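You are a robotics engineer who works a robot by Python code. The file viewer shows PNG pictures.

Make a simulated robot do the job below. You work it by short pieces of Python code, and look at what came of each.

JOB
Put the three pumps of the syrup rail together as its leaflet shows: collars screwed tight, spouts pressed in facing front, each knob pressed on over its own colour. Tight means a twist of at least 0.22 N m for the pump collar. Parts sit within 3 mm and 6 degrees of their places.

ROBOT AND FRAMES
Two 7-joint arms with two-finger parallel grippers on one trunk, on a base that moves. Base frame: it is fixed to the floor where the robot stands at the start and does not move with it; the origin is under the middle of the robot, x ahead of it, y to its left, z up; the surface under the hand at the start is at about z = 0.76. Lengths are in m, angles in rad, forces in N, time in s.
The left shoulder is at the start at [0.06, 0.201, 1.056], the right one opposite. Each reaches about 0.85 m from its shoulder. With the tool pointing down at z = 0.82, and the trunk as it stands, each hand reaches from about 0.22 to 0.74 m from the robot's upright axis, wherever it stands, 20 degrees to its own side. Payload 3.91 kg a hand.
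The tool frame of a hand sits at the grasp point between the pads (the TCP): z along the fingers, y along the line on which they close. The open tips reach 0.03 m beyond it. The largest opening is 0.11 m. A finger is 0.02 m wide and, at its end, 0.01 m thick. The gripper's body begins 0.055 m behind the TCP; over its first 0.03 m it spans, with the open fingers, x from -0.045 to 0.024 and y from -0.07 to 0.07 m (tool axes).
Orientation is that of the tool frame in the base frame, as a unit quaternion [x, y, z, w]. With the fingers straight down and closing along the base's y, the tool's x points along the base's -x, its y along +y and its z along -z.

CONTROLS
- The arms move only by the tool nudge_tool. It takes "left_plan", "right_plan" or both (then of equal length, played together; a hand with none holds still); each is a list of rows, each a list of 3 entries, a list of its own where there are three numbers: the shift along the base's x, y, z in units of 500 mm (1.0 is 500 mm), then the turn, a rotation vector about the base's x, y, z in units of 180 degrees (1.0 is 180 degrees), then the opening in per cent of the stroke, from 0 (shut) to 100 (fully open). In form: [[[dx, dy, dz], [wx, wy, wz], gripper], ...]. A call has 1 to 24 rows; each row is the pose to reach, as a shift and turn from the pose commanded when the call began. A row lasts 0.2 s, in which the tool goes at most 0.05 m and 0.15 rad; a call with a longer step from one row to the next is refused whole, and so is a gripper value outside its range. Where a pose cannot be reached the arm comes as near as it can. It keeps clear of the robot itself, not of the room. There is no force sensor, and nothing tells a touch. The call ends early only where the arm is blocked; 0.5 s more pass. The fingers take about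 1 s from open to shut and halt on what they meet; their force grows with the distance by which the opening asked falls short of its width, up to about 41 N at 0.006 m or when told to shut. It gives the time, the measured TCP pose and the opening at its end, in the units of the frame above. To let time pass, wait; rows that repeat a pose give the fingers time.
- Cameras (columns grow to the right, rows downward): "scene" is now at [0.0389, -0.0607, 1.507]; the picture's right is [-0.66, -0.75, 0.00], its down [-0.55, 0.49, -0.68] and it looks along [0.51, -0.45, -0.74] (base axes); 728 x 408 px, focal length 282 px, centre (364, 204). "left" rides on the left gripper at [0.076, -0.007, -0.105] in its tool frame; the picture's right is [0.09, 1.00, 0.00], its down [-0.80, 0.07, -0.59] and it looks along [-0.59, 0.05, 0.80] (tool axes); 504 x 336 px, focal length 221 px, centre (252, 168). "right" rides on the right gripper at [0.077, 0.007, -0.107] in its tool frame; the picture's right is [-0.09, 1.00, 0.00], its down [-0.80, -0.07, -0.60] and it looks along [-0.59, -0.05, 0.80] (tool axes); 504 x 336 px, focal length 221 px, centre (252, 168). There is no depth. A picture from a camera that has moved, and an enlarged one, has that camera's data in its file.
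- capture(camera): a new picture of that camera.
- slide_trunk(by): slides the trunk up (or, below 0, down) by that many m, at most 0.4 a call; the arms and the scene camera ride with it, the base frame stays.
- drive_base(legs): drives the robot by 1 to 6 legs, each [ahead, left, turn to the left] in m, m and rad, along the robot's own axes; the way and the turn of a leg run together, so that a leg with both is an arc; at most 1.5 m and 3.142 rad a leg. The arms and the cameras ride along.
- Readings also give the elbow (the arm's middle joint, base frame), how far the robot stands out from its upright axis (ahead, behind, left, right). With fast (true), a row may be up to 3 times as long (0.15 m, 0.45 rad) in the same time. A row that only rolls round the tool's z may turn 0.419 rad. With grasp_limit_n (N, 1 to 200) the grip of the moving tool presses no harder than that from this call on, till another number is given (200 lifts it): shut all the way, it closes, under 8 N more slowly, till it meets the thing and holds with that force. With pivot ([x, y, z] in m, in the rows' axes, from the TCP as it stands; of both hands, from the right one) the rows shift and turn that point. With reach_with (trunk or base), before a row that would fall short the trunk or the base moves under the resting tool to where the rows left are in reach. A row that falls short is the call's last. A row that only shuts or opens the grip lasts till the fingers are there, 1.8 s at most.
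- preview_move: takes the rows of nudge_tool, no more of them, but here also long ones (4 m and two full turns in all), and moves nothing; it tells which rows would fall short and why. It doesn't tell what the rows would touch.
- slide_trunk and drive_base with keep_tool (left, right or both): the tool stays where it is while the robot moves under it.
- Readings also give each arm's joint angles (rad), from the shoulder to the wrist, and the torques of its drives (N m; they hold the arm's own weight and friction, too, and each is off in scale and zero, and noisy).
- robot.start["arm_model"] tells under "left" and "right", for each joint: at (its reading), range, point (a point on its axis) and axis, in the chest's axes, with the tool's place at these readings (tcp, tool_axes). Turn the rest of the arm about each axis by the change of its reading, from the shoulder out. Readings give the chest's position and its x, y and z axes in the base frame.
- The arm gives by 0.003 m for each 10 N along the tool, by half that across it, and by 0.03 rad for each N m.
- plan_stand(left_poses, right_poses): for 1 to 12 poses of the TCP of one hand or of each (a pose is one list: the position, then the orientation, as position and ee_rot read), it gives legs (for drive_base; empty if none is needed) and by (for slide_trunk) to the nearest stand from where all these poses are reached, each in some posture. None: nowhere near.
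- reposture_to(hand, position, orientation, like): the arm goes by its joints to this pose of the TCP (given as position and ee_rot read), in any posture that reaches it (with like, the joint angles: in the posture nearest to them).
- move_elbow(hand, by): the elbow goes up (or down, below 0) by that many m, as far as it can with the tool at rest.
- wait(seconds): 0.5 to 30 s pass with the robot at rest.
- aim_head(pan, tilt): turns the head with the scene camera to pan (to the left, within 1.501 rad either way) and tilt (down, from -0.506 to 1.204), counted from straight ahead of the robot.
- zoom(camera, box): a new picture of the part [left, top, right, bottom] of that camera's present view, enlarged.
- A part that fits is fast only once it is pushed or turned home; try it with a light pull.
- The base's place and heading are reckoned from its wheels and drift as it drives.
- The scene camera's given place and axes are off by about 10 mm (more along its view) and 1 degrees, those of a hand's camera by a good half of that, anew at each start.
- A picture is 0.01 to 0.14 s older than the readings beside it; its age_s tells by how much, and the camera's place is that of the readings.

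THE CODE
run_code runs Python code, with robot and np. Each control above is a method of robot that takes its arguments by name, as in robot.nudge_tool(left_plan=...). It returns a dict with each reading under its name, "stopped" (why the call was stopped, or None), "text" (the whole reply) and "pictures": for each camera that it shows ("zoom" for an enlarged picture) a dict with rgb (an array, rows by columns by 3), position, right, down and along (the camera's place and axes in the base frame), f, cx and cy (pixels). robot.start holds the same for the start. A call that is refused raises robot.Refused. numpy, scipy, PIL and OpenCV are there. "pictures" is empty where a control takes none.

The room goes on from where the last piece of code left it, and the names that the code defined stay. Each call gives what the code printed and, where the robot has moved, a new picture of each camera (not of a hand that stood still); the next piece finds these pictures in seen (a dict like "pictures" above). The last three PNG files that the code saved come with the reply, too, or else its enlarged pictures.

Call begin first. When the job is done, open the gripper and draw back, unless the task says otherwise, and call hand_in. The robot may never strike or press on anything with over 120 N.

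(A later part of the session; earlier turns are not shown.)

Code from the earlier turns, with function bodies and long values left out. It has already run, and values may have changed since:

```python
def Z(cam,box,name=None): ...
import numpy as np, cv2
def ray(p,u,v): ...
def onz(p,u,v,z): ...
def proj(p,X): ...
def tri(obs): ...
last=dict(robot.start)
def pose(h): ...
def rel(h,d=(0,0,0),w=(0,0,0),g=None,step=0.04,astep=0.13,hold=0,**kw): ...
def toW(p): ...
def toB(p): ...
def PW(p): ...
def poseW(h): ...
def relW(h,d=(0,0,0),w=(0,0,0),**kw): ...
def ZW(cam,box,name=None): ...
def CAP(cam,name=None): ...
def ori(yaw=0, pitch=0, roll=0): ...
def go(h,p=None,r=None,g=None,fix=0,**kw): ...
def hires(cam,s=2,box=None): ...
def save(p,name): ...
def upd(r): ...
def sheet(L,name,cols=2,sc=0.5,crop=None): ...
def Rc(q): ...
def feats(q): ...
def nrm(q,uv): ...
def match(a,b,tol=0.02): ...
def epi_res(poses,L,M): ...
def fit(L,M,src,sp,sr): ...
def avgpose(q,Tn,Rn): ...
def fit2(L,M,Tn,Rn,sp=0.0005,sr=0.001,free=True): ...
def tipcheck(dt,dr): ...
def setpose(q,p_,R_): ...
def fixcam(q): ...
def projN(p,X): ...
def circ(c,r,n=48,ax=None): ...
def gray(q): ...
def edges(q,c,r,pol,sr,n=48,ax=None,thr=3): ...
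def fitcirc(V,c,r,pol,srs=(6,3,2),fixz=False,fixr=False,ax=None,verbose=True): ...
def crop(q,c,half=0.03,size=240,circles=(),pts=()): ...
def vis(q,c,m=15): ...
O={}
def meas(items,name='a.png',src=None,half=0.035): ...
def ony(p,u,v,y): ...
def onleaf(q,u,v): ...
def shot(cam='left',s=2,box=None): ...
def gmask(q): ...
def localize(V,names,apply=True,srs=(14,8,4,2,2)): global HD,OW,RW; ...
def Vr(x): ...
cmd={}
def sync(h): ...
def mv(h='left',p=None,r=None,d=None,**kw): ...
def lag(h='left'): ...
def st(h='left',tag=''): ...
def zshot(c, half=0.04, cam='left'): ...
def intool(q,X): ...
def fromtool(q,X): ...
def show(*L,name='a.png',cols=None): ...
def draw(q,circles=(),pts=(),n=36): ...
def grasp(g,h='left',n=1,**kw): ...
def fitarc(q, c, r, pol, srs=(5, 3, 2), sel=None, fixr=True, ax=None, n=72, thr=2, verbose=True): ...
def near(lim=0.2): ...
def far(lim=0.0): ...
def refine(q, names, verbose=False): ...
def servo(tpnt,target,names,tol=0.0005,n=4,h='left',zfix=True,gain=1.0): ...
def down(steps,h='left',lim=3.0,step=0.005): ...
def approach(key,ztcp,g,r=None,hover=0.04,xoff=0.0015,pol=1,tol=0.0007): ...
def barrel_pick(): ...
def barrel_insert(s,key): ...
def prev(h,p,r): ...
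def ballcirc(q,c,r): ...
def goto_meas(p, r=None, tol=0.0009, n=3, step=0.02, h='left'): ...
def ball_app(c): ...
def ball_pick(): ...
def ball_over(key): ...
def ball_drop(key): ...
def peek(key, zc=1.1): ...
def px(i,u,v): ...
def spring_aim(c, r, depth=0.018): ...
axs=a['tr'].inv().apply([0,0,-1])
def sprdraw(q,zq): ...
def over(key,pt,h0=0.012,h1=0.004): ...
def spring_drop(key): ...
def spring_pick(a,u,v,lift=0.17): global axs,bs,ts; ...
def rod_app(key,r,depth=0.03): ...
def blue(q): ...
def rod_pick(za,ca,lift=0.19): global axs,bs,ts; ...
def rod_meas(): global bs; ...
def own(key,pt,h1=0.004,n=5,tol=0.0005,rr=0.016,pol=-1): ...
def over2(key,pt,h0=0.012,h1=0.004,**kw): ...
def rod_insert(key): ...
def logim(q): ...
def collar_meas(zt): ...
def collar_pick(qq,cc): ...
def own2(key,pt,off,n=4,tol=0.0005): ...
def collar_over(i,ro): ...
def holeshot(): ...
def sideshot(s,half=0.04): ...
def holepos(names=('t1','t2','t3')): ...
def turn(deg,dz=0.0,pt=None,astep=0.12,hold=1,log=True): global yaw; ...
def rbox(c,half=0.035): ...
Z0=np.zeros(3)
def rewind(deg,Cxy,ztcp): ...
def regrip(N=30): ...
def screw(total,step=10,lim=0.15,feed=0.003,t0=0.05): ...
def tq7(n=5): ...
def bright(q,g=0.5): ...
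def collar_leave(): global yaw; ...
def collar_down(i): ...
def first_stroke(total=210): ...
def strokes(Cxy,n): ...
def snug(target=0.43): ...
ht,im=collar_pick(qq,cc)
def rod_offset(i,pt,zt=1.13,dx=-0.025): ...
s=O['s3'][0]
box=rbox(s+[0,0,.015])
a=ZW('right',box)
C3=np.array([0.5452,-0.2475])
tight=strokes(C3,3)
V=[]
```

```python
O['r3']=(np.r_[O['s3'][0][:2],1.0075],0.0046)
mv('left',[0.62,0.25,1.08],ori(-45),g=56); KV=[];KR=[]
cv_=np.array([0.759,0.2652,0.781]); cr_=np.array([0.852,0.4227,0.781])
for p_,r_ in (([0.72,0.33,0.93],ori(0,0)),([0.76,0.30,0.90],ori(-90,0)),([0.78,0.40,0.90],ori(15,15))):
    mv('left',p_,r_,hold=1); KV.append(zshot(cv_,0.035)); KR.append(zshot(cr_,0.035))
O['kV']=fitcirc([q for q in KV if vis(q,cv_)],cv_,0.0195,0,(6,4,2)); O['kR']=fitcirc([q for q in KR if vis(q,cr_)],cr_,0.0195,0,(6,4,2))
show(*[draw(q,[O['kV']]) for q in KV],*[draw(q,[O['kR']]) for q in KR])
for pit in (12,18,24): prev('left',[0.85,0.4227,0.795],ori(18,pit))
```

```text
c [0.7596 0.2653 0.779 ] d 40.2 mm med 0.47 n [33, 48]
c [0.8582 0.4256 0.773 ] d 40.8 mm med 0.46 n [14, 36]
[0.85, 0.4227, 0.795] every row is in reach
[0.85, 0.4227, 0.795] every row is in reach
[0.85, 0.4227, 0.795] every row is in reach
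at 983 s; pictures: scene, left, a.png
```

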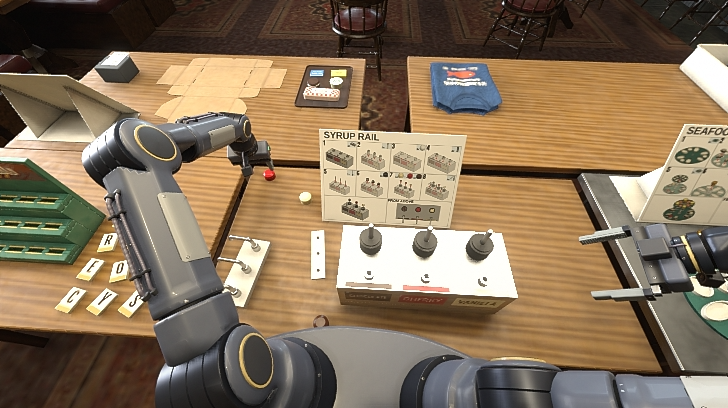

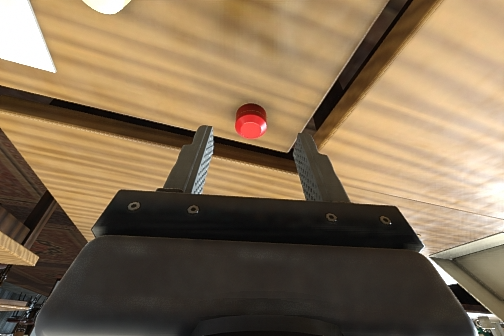

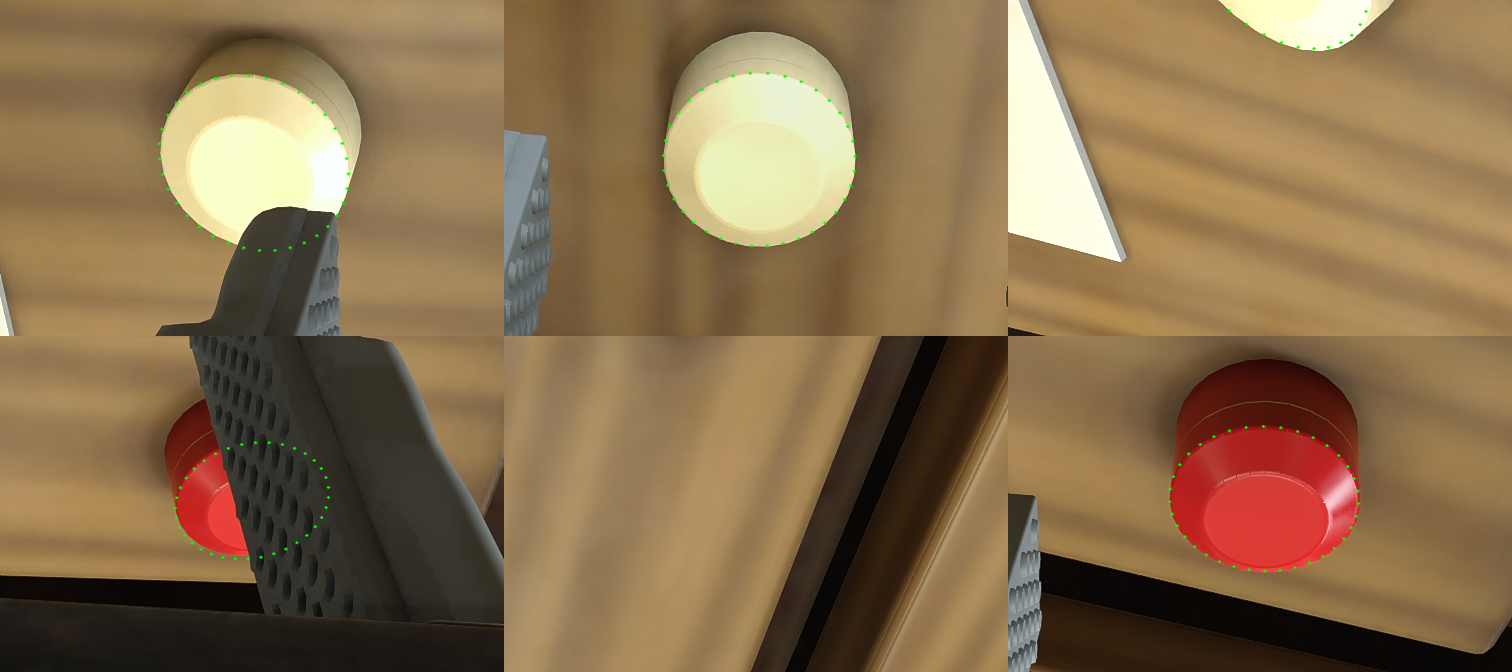

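```python
KZ=0.7805; KRAD=0.0199
O['kR']=fitcirc([KR[2]],[0.852,0.4227,KZ],KRAD,0,(8,4,2),fixz=True,fixr=True); O['kV']=fitcirc(KV[:2],[0.7596,0.2653,KZ],KRAD,0,(4,2),fixz=True,fixr=True)
def knob_app(key,r):
    c=O[key][0].copy()
    def aim(c): return np.array([c[0],c[1],0.7735])-r.apply([0.001,-0.0006,0.022])
    p=aim(c); mv('left',[p[0],p[1],max(0.87,min(cmd['left'][0][2],0.90))],r,g=56)
    goto_meas(p+[0,0,0.035],step=0.02)
    a=zshot(c,0.03); cc=fitcirc([a],c,KRAD,0,(8,5,3),fixz=True,fixr=True); p=aim(cc[0])
    goto_meas(p,step=0.01); st()
    z=zshot(cc[0],0.035); c2=fitcirc([z],cc[0],KRAD,0,(8,5,3),fixz=True,fixr=True); print(intool(z,c2[0]))
    show(draw(a,[cc]),draw(z,[c2,(np.r_[c2[0][:2],.76],KRAD)]))
    return z,c2[0]
za,ca=knob_app('kR',ori(18,14))
```

```text
c [0.852  0.4238 0.7805] d 39.8 mm med 0.38 n [38]
c [0.7596 0.266  0.7805] d 39.8 mm med 0.39 n [16, 47]
 goto err [ 0.3 -0.6  0.1]
c [0.8519 0.4237 0.7805] d 39.8 mm med 1.31 n [31]
 goto err [-0.2 -0.2  1.2]
 cmd [0.8463 0.4193 0.7951] lag mm [ 1.7  3.2 -1.3] mrad [5. 1. 1.] w 0.0621 tq [-7.49, -21.97, 0.52, -4.62, -0.11, -0.35, 0.05]
c [0.8518 0.4236 0.7805] d 39.8 mm med 0.83 n [38]
[-0.0007 -0.0009  0.0139]
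at 987 s; pictures: scene, left, a.png
```

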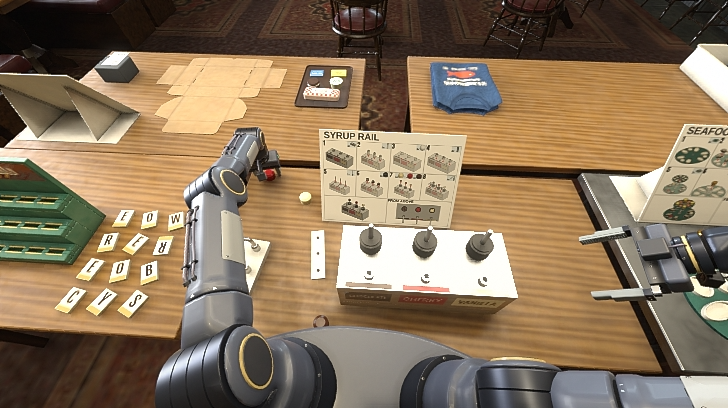

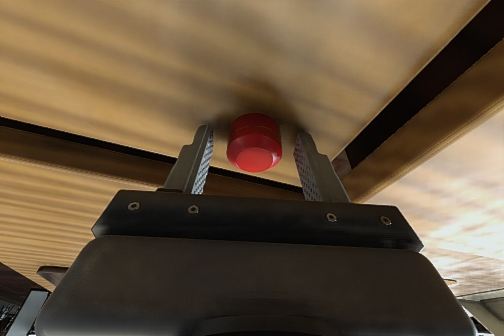

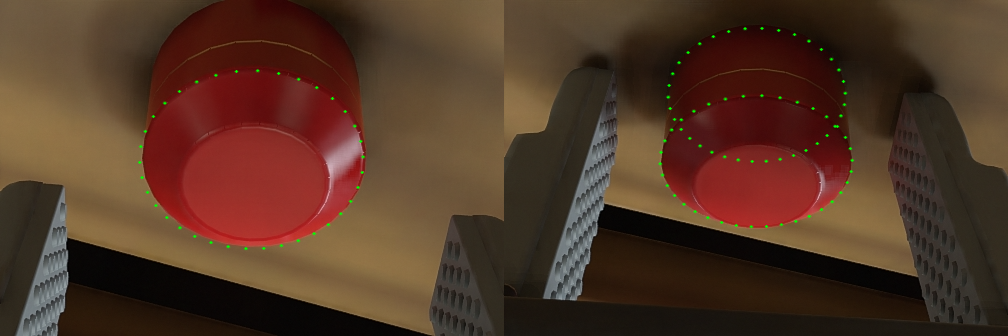

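```python
def knob_pick(za,ca,lift=0.06):
    global ks,axs,kb
    e=intool(za,ca)
    mv('left',d=cmd['left'][1].apply([0,e[1]+0.0006,0]),hold=1)
    grasp(42); grasp(0,grasp_limit_n=7); grasp(0,grasp_limit_n=40); st()
    mv('left',d=[0,0,0.015],step=0.008); mv('left',d=[0,0,lift],hold=1)
    ks=e.copy(); ks[1]=-0.0006; axs=za['tr'].inv().apply([0,0,-1]); kb=ks+axs*0.0205
def knob_meas(im=lambda q:q):
    global ks,kb
    p,r=poseW('left'); z=zshot(p+r.apply(ks+axs*0.005),0.032)
    a=fitarc(im(z),fromtool(z,ks),KRAD,0,(6,4,2),fixr=False); b=fitarc(im(z),fromtool(z,kb),KRAD,0,(6,4,2),near(0.3))
    print('ks',ks,intool(z,a[0]),'kb',kb,intool(z,b[0]))
    return z,a,b
knob_pick(za,ca)
mv('left',[0.70,0.33,1.0],ori(0,14)); mv('left',[0.60,0.15,1.08],hold=1)
z,a,b=knob_meas(logim); show(draw(z,[a,b]),z)
```

```text
cmd [0.8464 0.4191 0.7951] lag mm [ 1.5  3.6 -1.6] mrad [-3. -0. -0.] w 0.0389 tq [-7.89, -21.57, 0.47, -4.81, -0.16, -0.4, 0.09]
  arc c [0.6044 0.1561 1.0642] d 39.1 med 0.33 n 55
  arc c [0.6035 0.156  1.0437] d 39.8 med 0.27 n 27
ks [-0.0007 -0.0006  0.0139] [-0.0004 -0.0006  0.0139] kb [ 0.0043 -0.0007  0.0338] [ 0.0055 -0.0007  0.0335]
at 995 s; pictures: scene, left, a.png
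```

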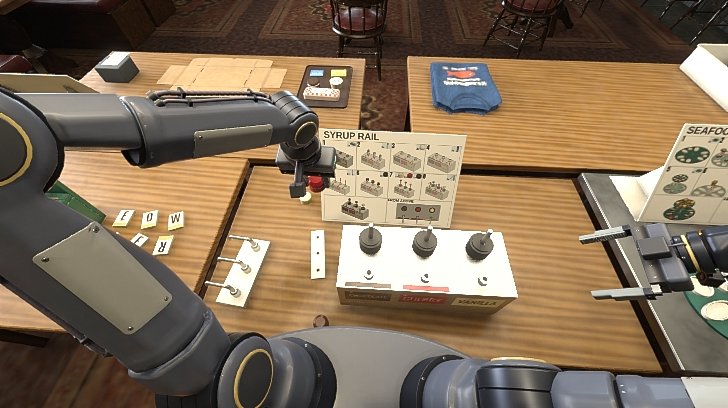

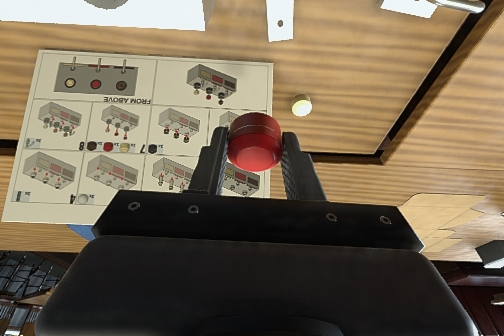

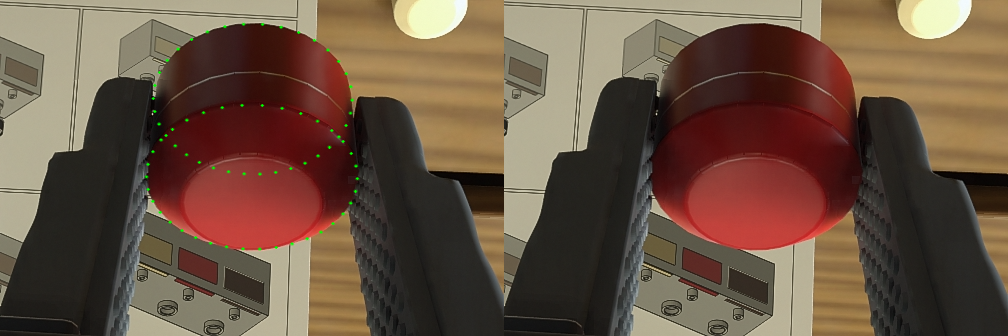

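```python
kb=np.array([0.0047,-0.0006,0.0345])
def rawz(c,half,cam):
    return zshot(np.array(c),half,cam)
def knob_views(i):
    c=np.r_[O['s%d'%i][0][:2],1.008]
    z=zshot(c-[0,0,.008],0.032); zr=zshot(c+[0,0,.002],0.022,'right'); print('knob bottom',fromtool(z,kb),'rod',c)
    return z,zr
def knob_over(i):
    c=np.r_[O['s%d'%i][0][:2],1.008]; r=cmd['left'][1]
    p=c-r.apply(kb)
    mv('left',[p[0],p[1],max(cmd['left'][0][2],p[2]+0.03)])
    goto_meas(p+[0,0,0.012],step=0.015); goto_meas(p+[0,0,0.005],step=0.005); st()
    return knob_views(i)
z,zr=knob_over(2); save(np.hstack([cv2.resize(q['rgb'],None,fx=1.5,fy=1.5,interpolation=cv2.INTER_CUBIC) for q in (z,zr)]),'a.png')
```

```text
goto err [-0.8  0.5  0.6]
 goto err [ 1.   0.5 -0.6]
 cmd [ 0.5335 -0.1166  1.0475] lag mm [0.5 4.2 0.3] mrad [ 1. -2.  2.] w 0.0389 tq [-4.25, -13.76, 2.42, -4.62, -0.34, -0.05, 0.03]
knob bottom [ 0.538  -0.1135  1.0136] rod [ 0.5388 -0.113   1.008 ]
at 1001 s; pictures: scene, left, a.png
```

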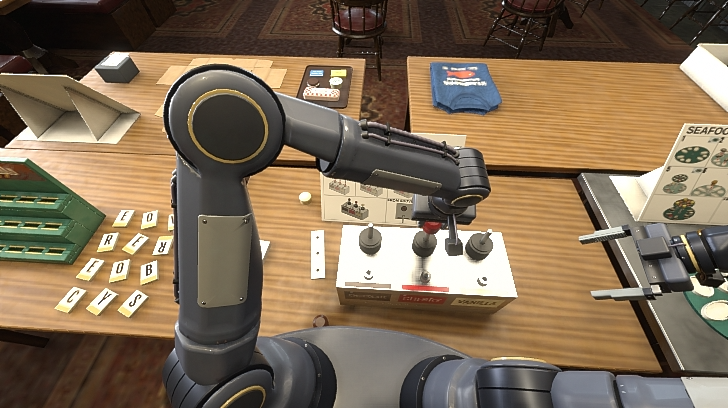

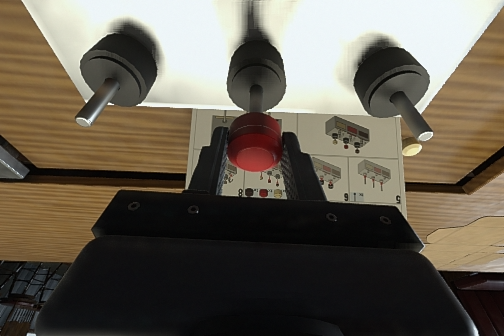

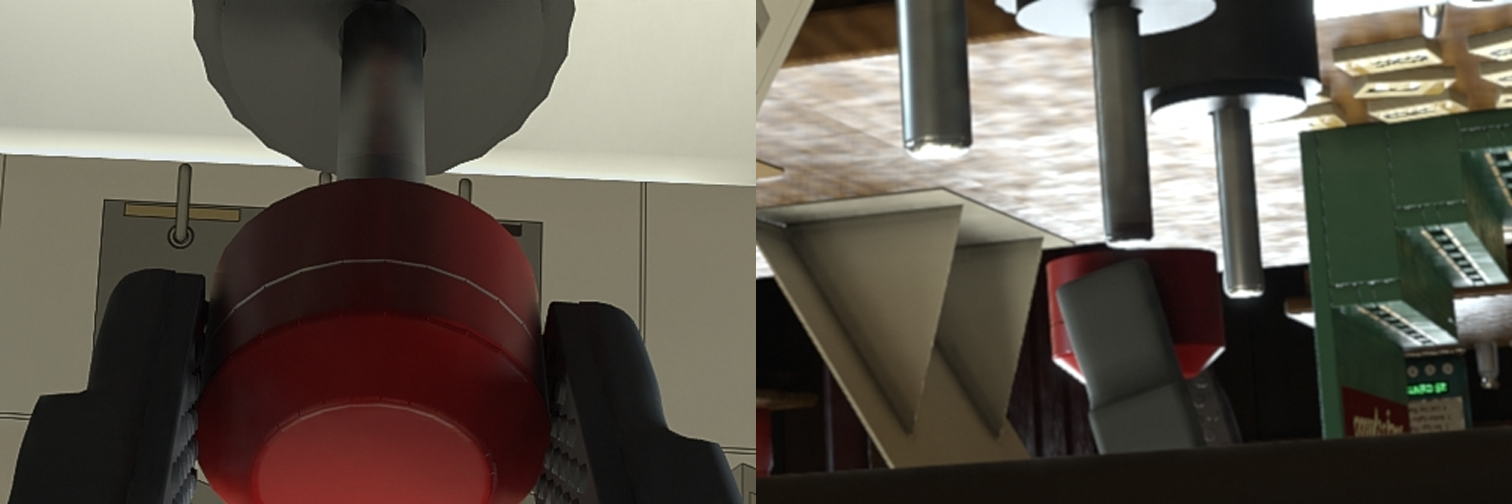

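```python
mv('left',d=[0.0004,0.0008,0],hold=1); z,zr=knob_views(2); ims=[z,zr]
box=rbox(np.r_[O['s2'][0][:2],0.995],0.04)
def press(steps,lim):
    out=[]
    for dz in steps:
        mv('left',d=[0,0,-dz],step=0.002,hold=1); st(); 
        p,r=poseW('left'); print('   part z %.4f'%(p+r.apply(kb))[2]); out.append(ZW('right',box))
        if lag()[0][2]>lim: break
    return out
ims+=press([0.004,0.003,0.003,0.003],4.0); show(*ims)
```

```text
knob bottom [ 0.5387 -0.1134  1.0144] rod [ 0.5388 -0.113   1.008 ]
 cmd [ 0.5339 -0.1158  1.0435] lag mm [0.7 2.3 0. ] mrad [ 1. -2.  2.] w 0.0389 tq [-4.74, -13.5, 2.12, -4.7, -0.4, -0.12, 0.07]
   part z 1.0089
 cmd [ 0.5339 -0.1158  1.0405] lag mm [-0.   1.8  1. ] mrad [ 1. -2.  2.] w 0.0389 tq [-4.46, -13.72, 2.39, -4.35, -0.33, -0.1, 0.04]
   part z 1.0069
 cmd [ 0.5339 -0.1158  1.0375] lag mm [ 2.2  4.1 -1. ] mrad [-1. -1.  2.] w 0.0389 tq [-4.05, -13.79, 2.28, -4.22, -0.42, -0.15, 0.02]
   part z 1.0019
 cmd [ 0.5339 -0.1158  1.0345] lag mm [ 0.7  3.3 -1.1] mrad [ 1. -2.  2.] w 0.0389 tq [-4.47, -13.14, 2.17, -4.36, -0.37, -0.16, 0.1]
   part z 0.9988
at 1004 s; pictures: scene, left, a.png
```

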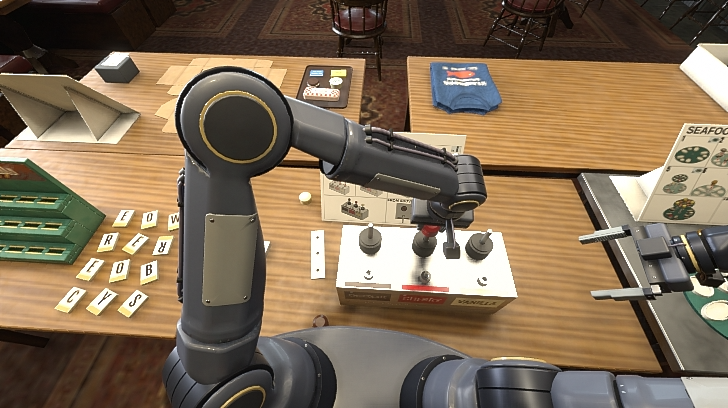

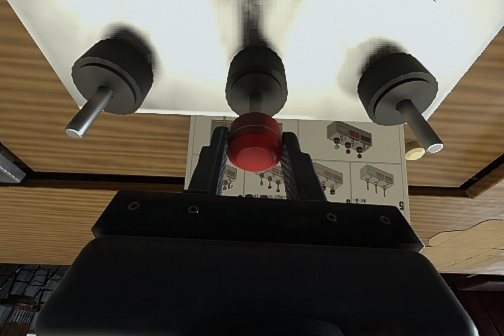

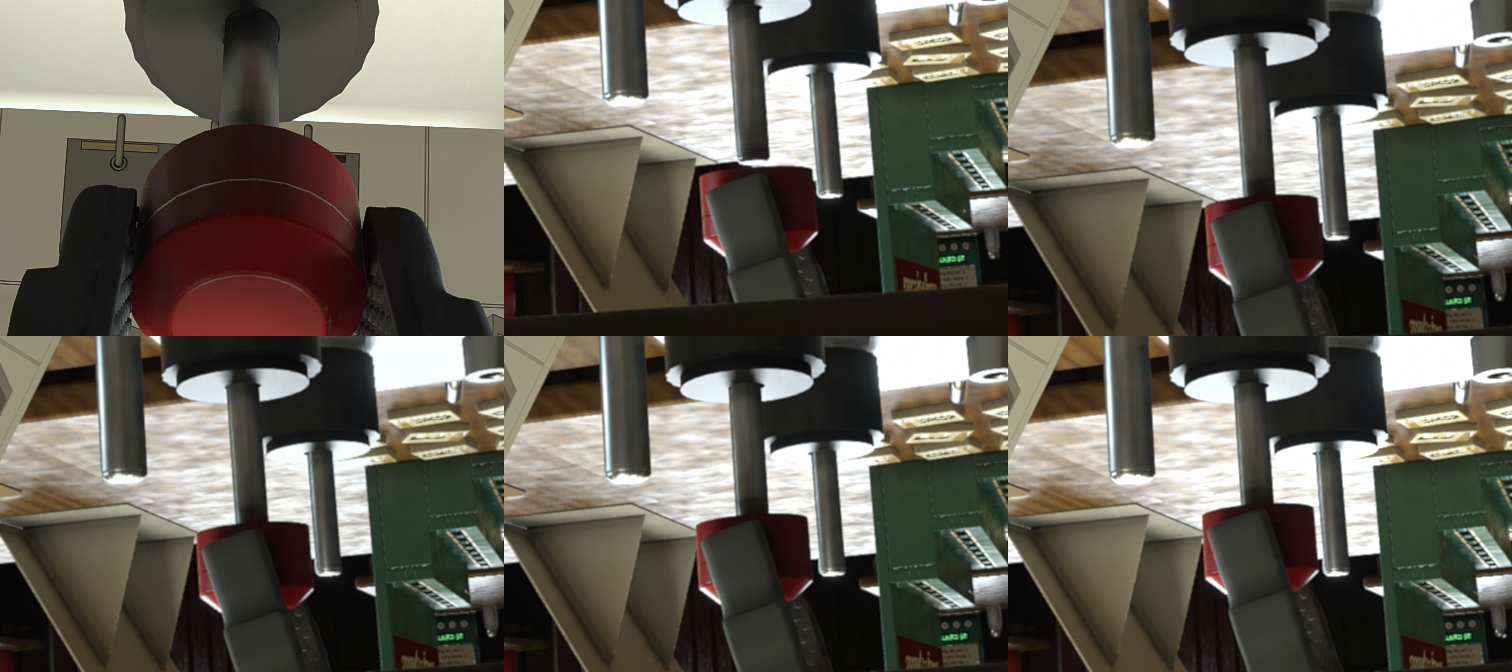

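```python
ims=press([0.002]*6,4.5); show(*ims)
```

```text
cmd [ 0.5339 -0.1158  1.0325] lag mm [ 0.2  1.9 -0.9] mrad [ 1. -2.  2.] w 0.0389 tq [-4.6, -13.68, 2.23, -4.23, -0.37, -0.14, 0.07]
   part z 0.9970
 cmd [ 0.5339 -0.1158  1.0305] lag mm [ 1.   1.8 -0.4] mrad [ 1. -2.  2.] w 0.0389 tq [-4.34, -13.53, 1.97, -3.91, -0.33, -0.2, 0.09]
   part z 0.9955
 cmd [ 0.5339 -0.1158  1.0285] lag mm [0.8 2.2 1.6] mrad [ 2. -4.  2.] w 0.0389 tq [-4.06, -10.12, 1.81, -3.3, 0.01, -0.35, 0.04]
   part z 0.9955
 cmd [ 0.5339 -0.1158  1.0265] lag mm [-0.4  2.2  3.7] mrad [ 2. -6.  2.] w 0.0389 tq [-4.14, -8.26, 1.17, -1.98, 0.18, -0.48, 0.13]
   part z 0.9956
 cmd [ 0.5339 -0.1158  1.0245] lag mm [-0.4  2.7  6. ] mrad [-0. -5.  2.] w 0.0389 tq [-2.77, -8.12, 0.99, -1.25, 0.22, -0.44, 0.03]
   part z 0.9959
at 1006 s; pictures: scene, left, a.png
```

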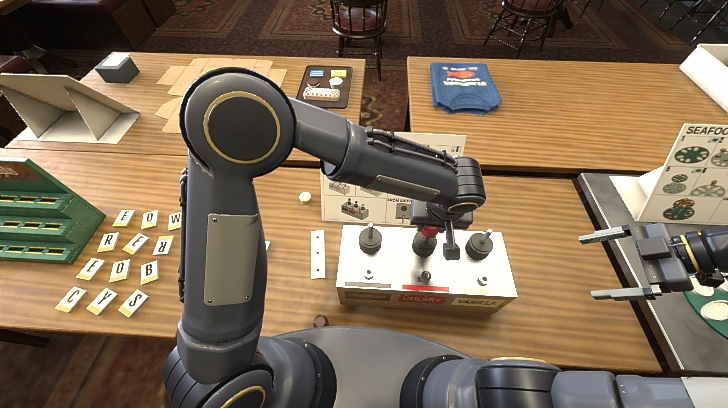

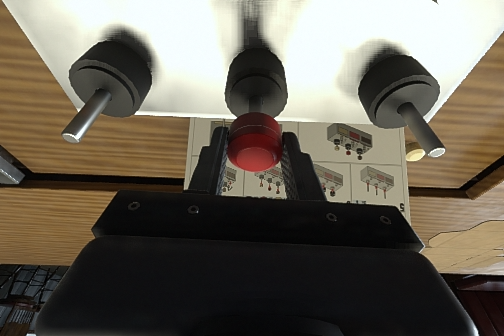

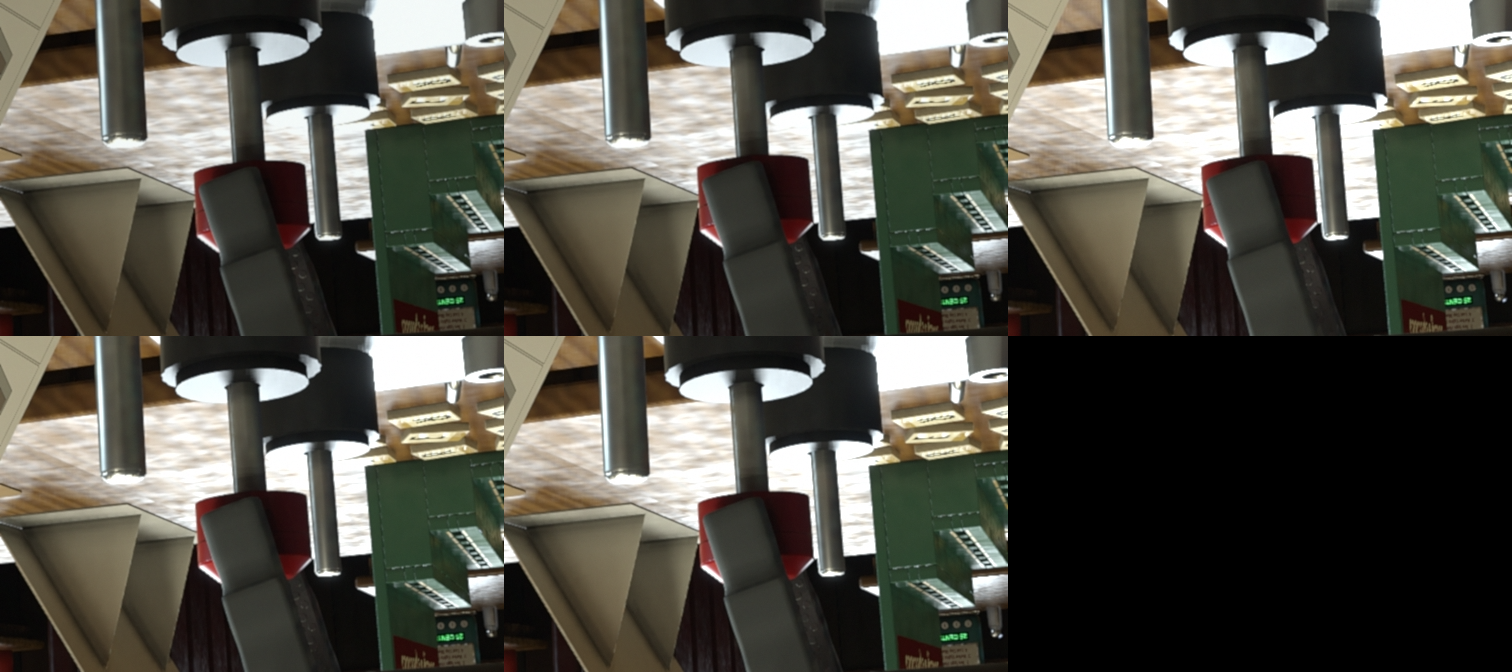

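```python
ims=press([0.003],12)
mv('left',d=[0,0,0.009],step=0.003,hold=1); st(); ims.append(ZW('right',box))
for i in range(3):
    mv('left',d=[0,0,0.006],step=0.003,hold=1); st(); ims.append(ZW('right',box))
    if lag()[0][2]<-2.5: break
show(*ims)
```

```text
cmd [ 0.5339 -0.1158  1.0215] lag mm [-0.1  2.7  9. ] mrad [-1. -7. -1.] w 0.0389 tq [-2.09, -5.2, 0.02, 0.09, 0.45, -0.35, 0.01]
   part z 0.9959
 cmd [ 0.5339 -0.1158  1.0305] lag mm [ 1.2  3.2 -0.4] mrad [-1. -1.  2.] w 0.0389 tq [-4.35, -14.12, 2.08, -4.28, -0.46, -0.13, 0.09]
 cmd [ 0.5339 -0.1158  1.0365] lag mm [1.7 3.6 0.4] mrad [-1. -1.  2.] w 0.0389 tq [-4.4, -14.12, 2.63, -4.47, -0.3, -0.1, 0.04]
 cmd [ 0.5339 -0.1158  1.0425] lag mm [1.2 4.  0.2] mrad [-1. -1.  2.] w 0.0389 tq [-4.68, -13.9, 2.47, -4.85, -0.31, 0.0, 0.0]
 cmd [ 0.5339 -0.1158  1.0485] lag mm [ 2.5  2.8 -2.5] mrad [-1. -1.  2.] w 0.0389 tq [-3.9, -14.35, 2.52, -4.77, -0.48, -0.12, 0.05]
at 1010 s; pictures: scene, left, a.png
```

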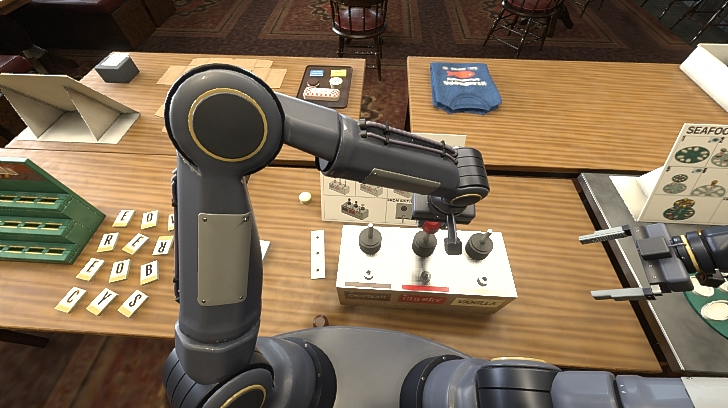

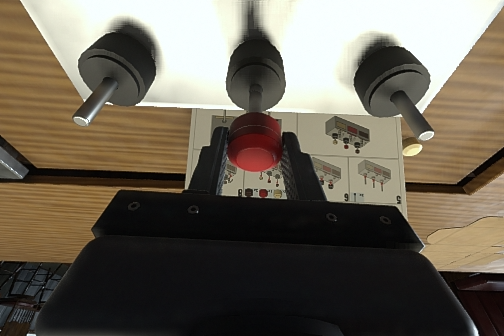

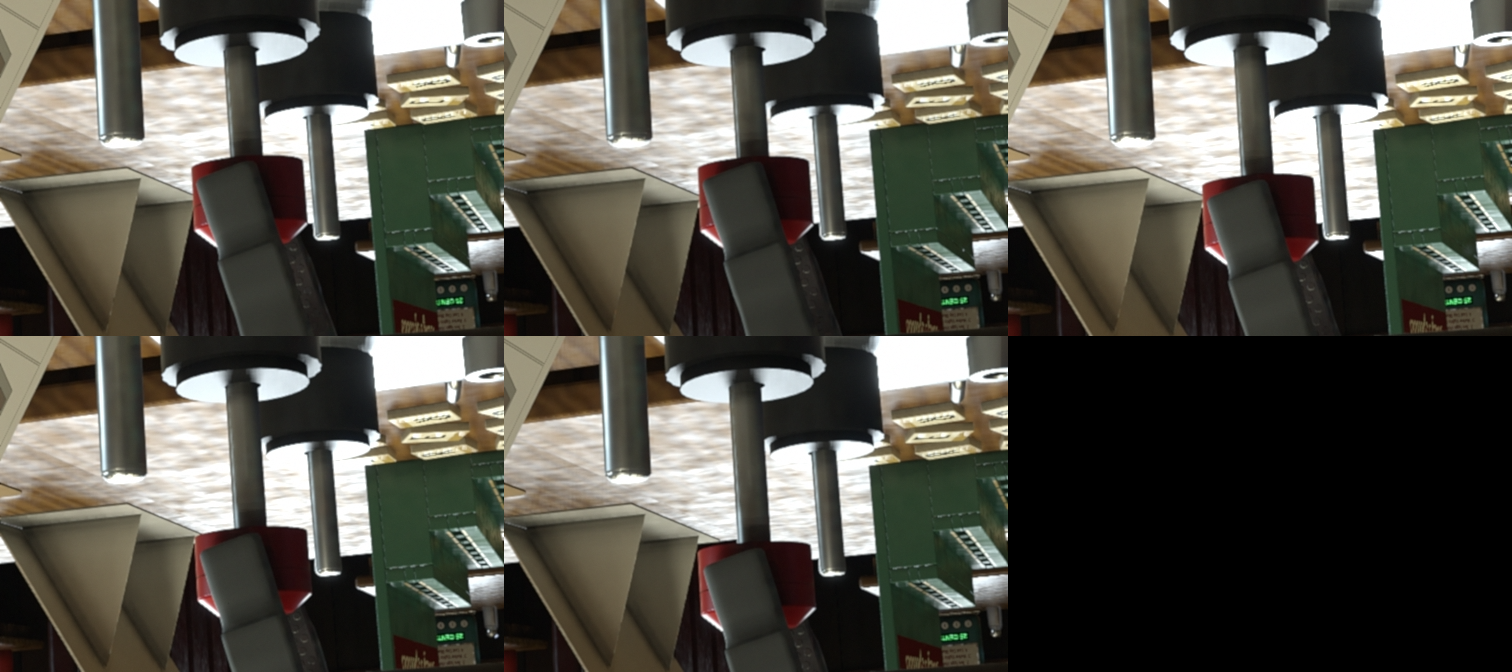

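```python
mv('left',d=[0,0,0.005],step=0.003,hold=1); st(); a=ZW('right',box)
mv('left',d=[0,0,-0.023],step=0.004,hold=1); st(); press([0.003],12); mv('left',d=[0,0,0.003],step=0.003,hold=1); st()
grasp(56); mv('left',d=[0,0,0.05],step=0.015,hold=1); b=ZW('right',box); z=zshot(np.r_[O['s2'][0][:2],1.0],0.04)
show(a,b,z)
```

```text
cmd [ 0.5339 -0.1158  1.0535] lag mm [ 1.7  2.9 -1.5] mrad [ 1. -2.  2.] w 0.0389 tq [-4.56, -13.37, 2.64, -5.05, -0.27, 0.01, 0.01]
 cmd [ 0.5339 -0.1158  1.0305] lag mm [-0.6  2.3  0. ] mrad [ 2. -6.  2.] w 0.0389 tq [-4.57, -12.95, 3.46, -4.13, 0.2, -0.07, 0.02]
 cmd [ 0.5339 -0.1158  1.0275] lag mm [-0.2  2.4  3. ] mrad [-1. -1. -0.] w 0.0389 tq [-4.59, -10.05, 1.8, -2.73, 0.12, -0.19, 0.1]
   part z 0.9959
 cmd [ 0.5339 -0.1158  1.0305] lag mm [ 2.1  2.8 -0.3] mrad [3. 2. 0.] w 0.0389 tq [-4.03, -12.55, 2.26, -3.81, -0.14, -0.17, 0.02]
at 1016 s; pictures: scene, left, a.png
```

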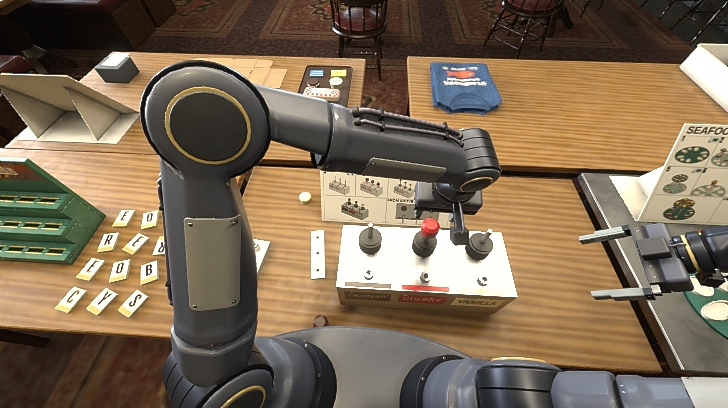

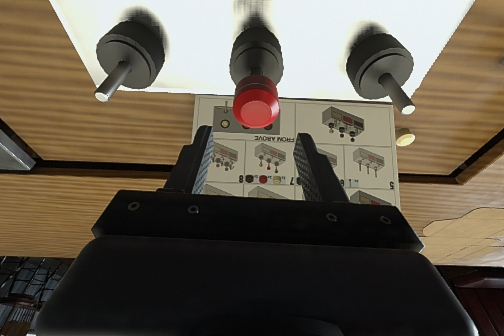

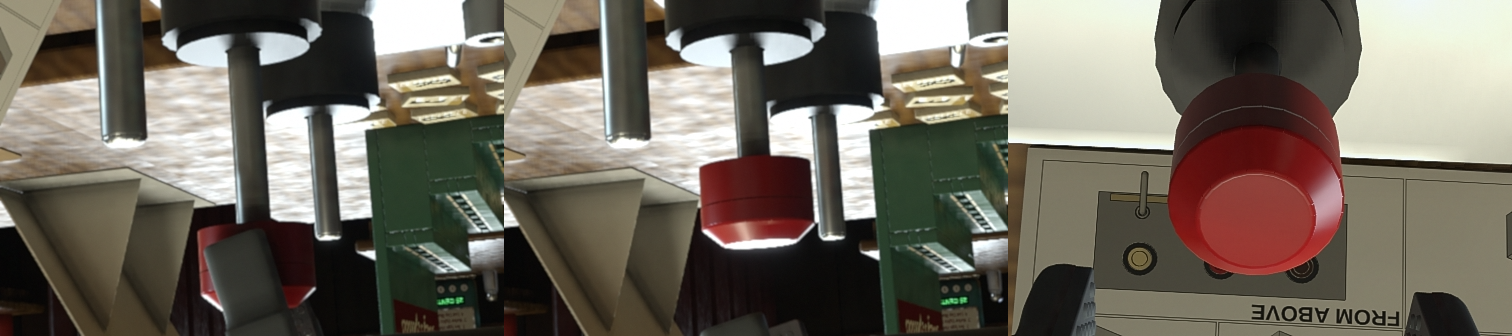

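```python
mv('left',d=[0,0,0.02]); mv('left',[0.60,0.22,1.08],ori(-30,5)); mv('left',[0.74,0.30,0.96],ori(-90,0)); mv('left',[0.76,0.275,0.90])
za,ca=knob_app('kV',ori(-90))
```

```text
goto err [1.4 0.9 0.1]
c [0.7586 0.2666 0.7805] d 39.8 mm med 0.24 n [47]
 goto err [-0.4 -0.3  0.3]
 cmd [0.7596 0.2619 0.7961] lag mm [ 0.5  4.7 -0.4] mrad [-2.  1.  4.] w 0.0619 tq [-7.27, -19.1, 3.16, -2.88, -0.05, 0.05, 0.02]
c [0.7583 0.2671 0.7805] d 39.8 mm med 0.25 n [47]
[ 0.0013 -0.0012  0.0147]
at 1028 s; pictures: scene, left, a.png
```

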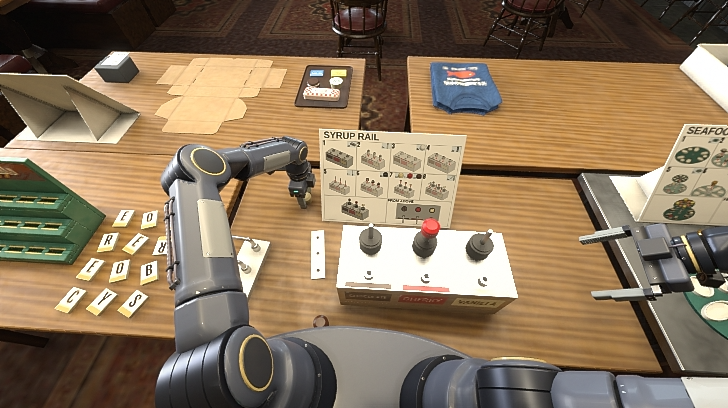

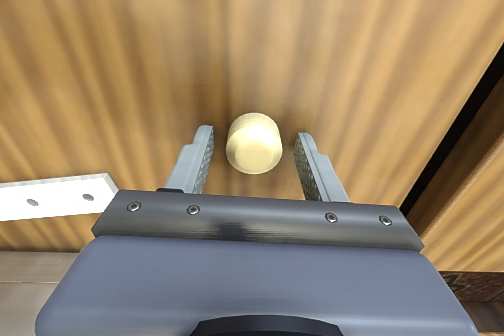

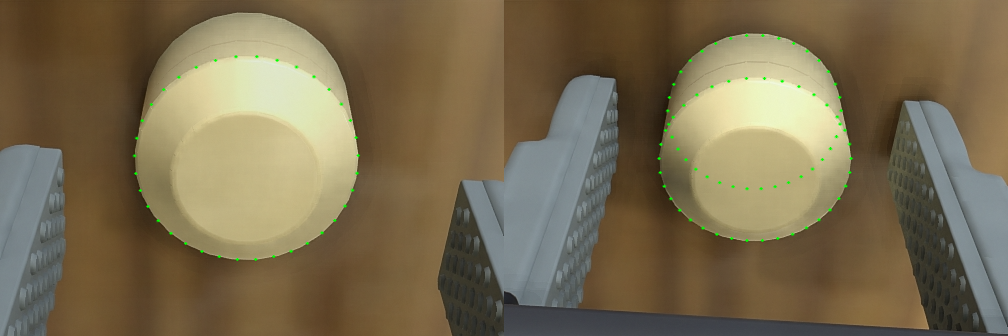

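```python
knob_pick(za,ca,lift=0.10)
mv('left',[0.70,0.31,1.02],ori(-60)); mv('left',[0.58,0.18,1.095],ori(0),hold=1)
z,a,b=knob_meas(logim); save(draw(z,[a,b]),'b.png'); kb=(intool(z,a[0])+axs*0.0205+kb)/2
z,zr=knob_over(3)
def big(*L,name='a.png'): save(np.hstack([cv2.resize(q['rgb'] if isinstance(q,dict) else q,None,fx=1.5,fy=1.5,interpolation=cv2.INTER_CUBIC) for q in L]),name)
big(z,zr)
```

```text
cmd [0.759  0.2619 0.7961] lag mm [ 1.9  4.  -1.6] mrad [ 3. -2.  4.] w 0.039 tq [-7.18, -20.03, 3.08, -2.63, -0.13, 0.0, 0.04]
  arc c [0.5778 0.182  1.077 ] d 39.6 med 0.25 n 53
  arc c [0.5772 0.182  1.0565] d 39.8 med 0.25 n 26
ks [ 0.0013 -0.0006  0.0147] [ 0.0011 -0.0006  0.0147] kb [ 0.0014 -0.0006  0.0352] [ 0.0015 -0.0006  0.0352]
 goto err [0.3 0.  0.3]
 goto err [ 0.3 -0.3  1.1]
 cmd [ 0.5448 -0.2496  1.0476] lag mm [ 0.6  2.9 -0.6] mrad [ 3. -3.  1.] w 0.039 tq [-5.22, -19.21, 2.26, -4.51, -0.13, -0.09, 0.06]
knob bottom [ 0.5442 -0.2471  1.0119] rod [ 0.5444 -0.2475  1.008 ]
at 1044 s; pictures: scene, left, b.png, a.png
```

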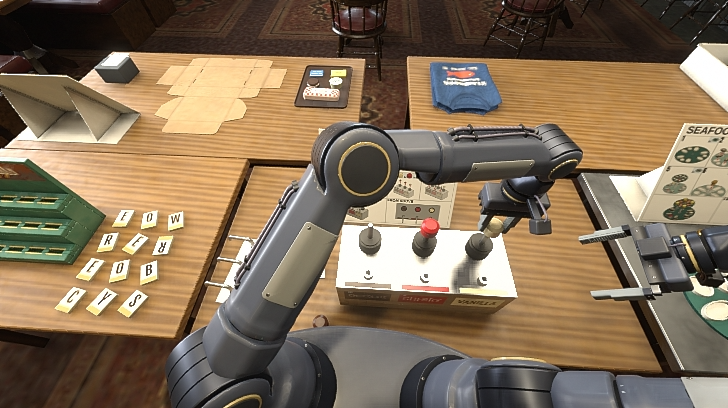

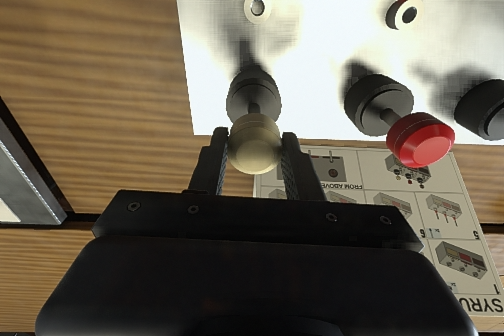

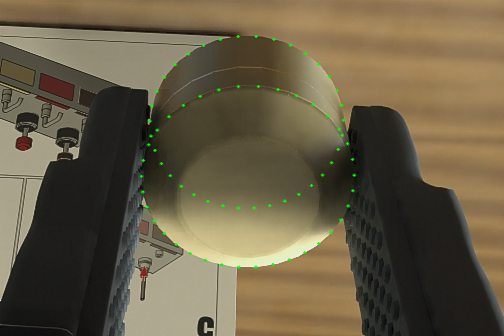

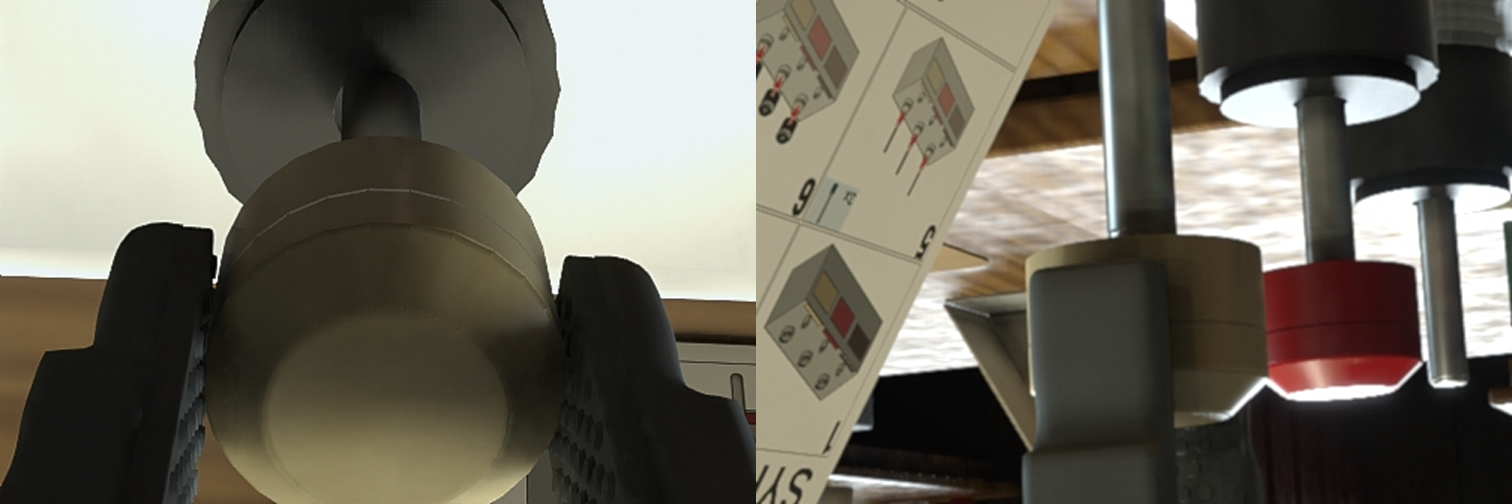

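```python
box=rbox(np.r_[O['s3'][0][:2],0.995],0.04)
ims=press([0.004,0.003,0.003,0.003,0.003],3.0)
p,r=poseW('left'); zb=(p+r.apply(kb))[2]
if zb<0.998: ims+=press([0.003,0.003,0.003,0.002],7.8)
show(*ims[-6:])
```

```text
cmd [ 0.5448 -0.2496  1.0436] lag mm [-0.   3.8  0.7] mrad [ 1. -4.  1.] w 0.039 tq [-5.41, -18.45, 2.52, -4.99, -0.04, 0.06, 0.05]
   part z 1.0091
 cmd [ 0.5448 -0.2496  1.0406] lag mm [1.2 3.8 1.7] mrad [-1. -4.  1.] w 0.039 tq [-3.99, -18.49, 2.05, -3.8, -0.12, 0.18, 0.01]
   part z 1.0071
 cmd [ 0.5448 -0.2496  1.0376] lag mm [0.3 2.6 1.3] mrad [-1. -4.  1.] w 0.039 tq [-4.37, -18.95, 2.19, -4.33, -0.17, 0.2, 0.08]
   part z 1.0037
 cmd [ 0.5448 -0.2496  1.0346] lag mm [ 0.9  3.4 -0.7] mrad [-1. -4.  1.] w 0.039 tq [-4.25, -19.08, 2.29, -4.24, -0.17, 0.25, 0.09]
   part z 0.9987
 cmd [ 0.5448 -0.2496  1.0316] lag mm [1.9 3.5 0.3] mrad [ 1. -4.  1.] w 0.039 tq [-5.06, -18.29, 2.36, -4.82, -0.13, -0.08, 0.06]
   part z 0.9967
 cmd [ 0.5448 -0.2496  1.0286] lag mm [0.8 2.5 3. ] mrad [-4. -1.  1.] w 0.039 tq [-3.81, -16.95, 1.65, -3.54, -0.24, 0.23, -0.01]
   part z 0.9964
 cmd [ 0.5448 -0.2496  1.0256] lag mm [0.7 2.8 6. ] mrad [-6. -1.  1.] w 0.039 tq [-3.61, -12.07, 0.11, -1.99, -0.38, 0.14, 0.1]
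   part z 0.9964
 cmd [ 0.5448 -0.2496  1.0226] lag mm [-0.1  2.1  8.3] mrad [-7. -4.  1.] w 0.039 tq [-2.72, -9.57, -0.29, -1.03, -0.26, 0.27, 0.0]
   part z 0.9957
at 1050 s; pictures: scene, left, a.png
```

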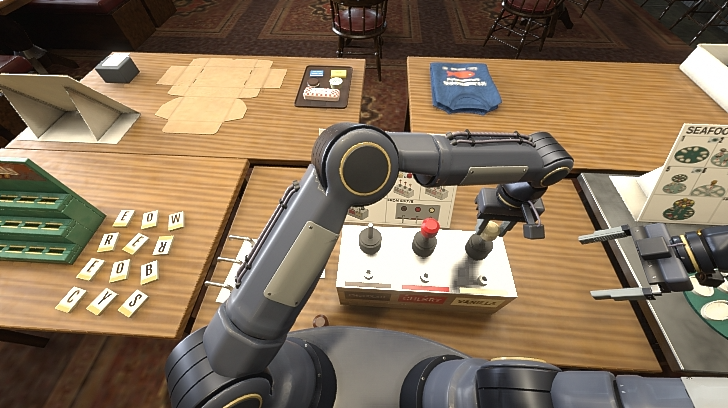

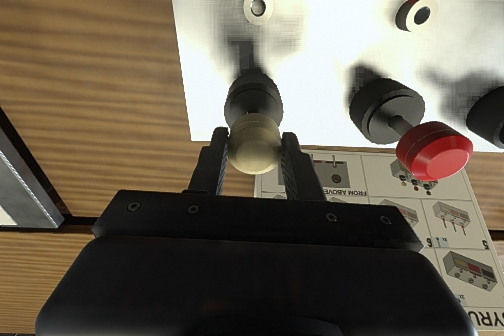

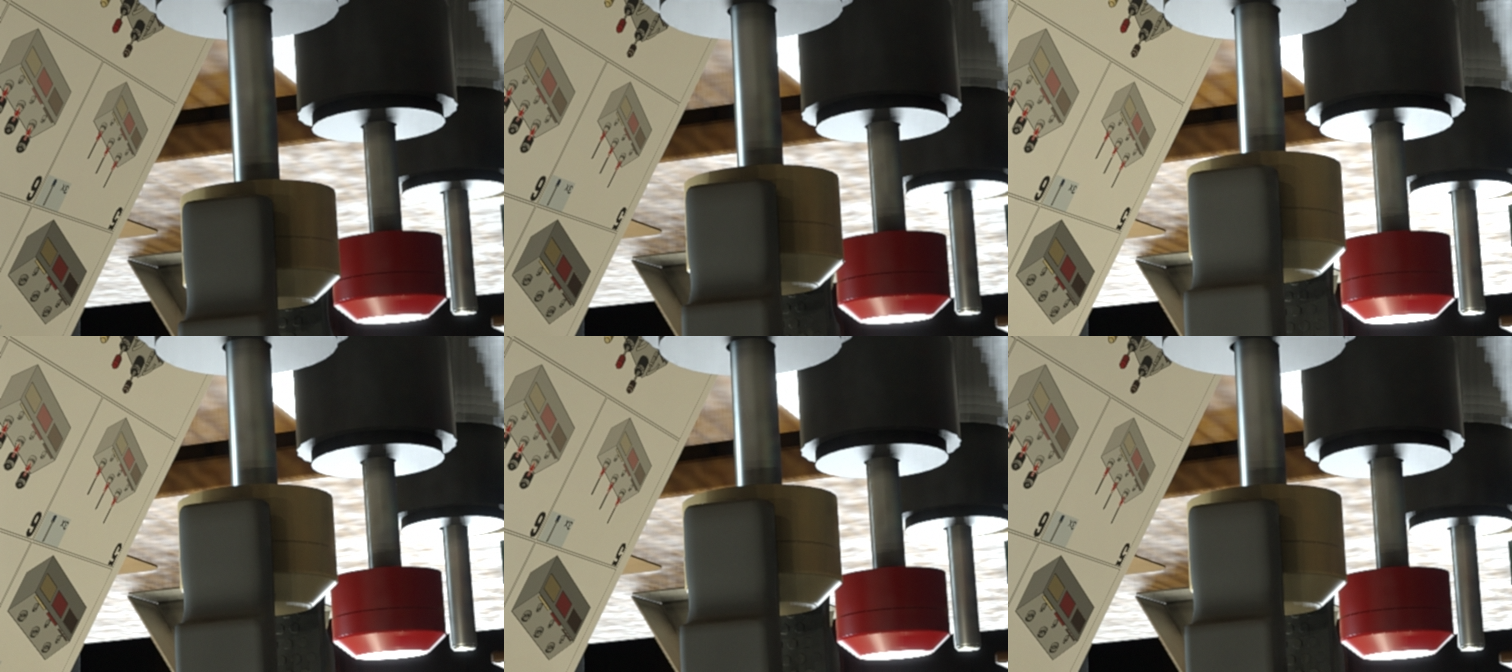

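```python
def knob_finish(i):
    l=lag()[0][2]/1000; z0=cmd['left'][0][2]+l
    mv('left',d=[0,0,l],step=0.003,hold=1)
    mv('left',d=[0,0,0.010],step=0.003,hold=1); st(); mv('left',d=[0,0,0.012],step=0.003,hold=1); st(); a=ZW('right',box)
    mv('left',d=[0,0,-0.022],step=0.004,hold=1); st(); press([0.003],12); mv('left',d=[0,0,0.003],step=0.003,hold=1); st()
    grasp(56); mv('left',d=[0,0,0.05],step=0.015,hold=1); b=ZW('right',box); z=zshot(np.r_[O['s%d'%i][0][:2],1.0],0.04)
    show(a,b,z)
knob_finish(3)
```

```text
cmd [ 0.5448 -0.2496  1.0409] lag mm [ 0.2  1.8 -0.2] mrad [-5. -3.  1.] w 0.039 tq [-4.62, -19.62, 2.13, -4.65, -0.19, 0.67, 0.01]
 cmd [ 0.5448 -0.2496  1.0529] lag mm [ 1.1  4.1 -0.4] mrad [-6. -1.  1.] w 0.039 tq [-4.76, -19.44, 1.83, -4.8, -0.37, 0.53, 0.03]
 cmd [ 0.5448 -0.2496  1.0309] lag mm [1.  2.8 1.6] mrad [-6.  1.  1.] w 0.039 tq [-3.78, -18.1, 1.24, -4.17, -0.53, 0.54, 0.04]
 cmd [ 0.5448 -0.2496  1.0279] lag mm [1.  2.8 4.5] mrad [-6. -1.  1.] w 0.039 tq [-3.46, -15.63, 0.29, -2.77, -0.49, 0.46, 0.07]
   part z 0.9972
 cmd [ 0.5448 -0.2496  1.0309] lag mm [1.  2.8 1.5] mrad [-6.  1.  1.] w 0.039 tq [-3.83, -17.81, 0.91, -3.51, -0.5, 0.45, 0.08]
at 1058 s; pictures: scene, left, a.png
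```

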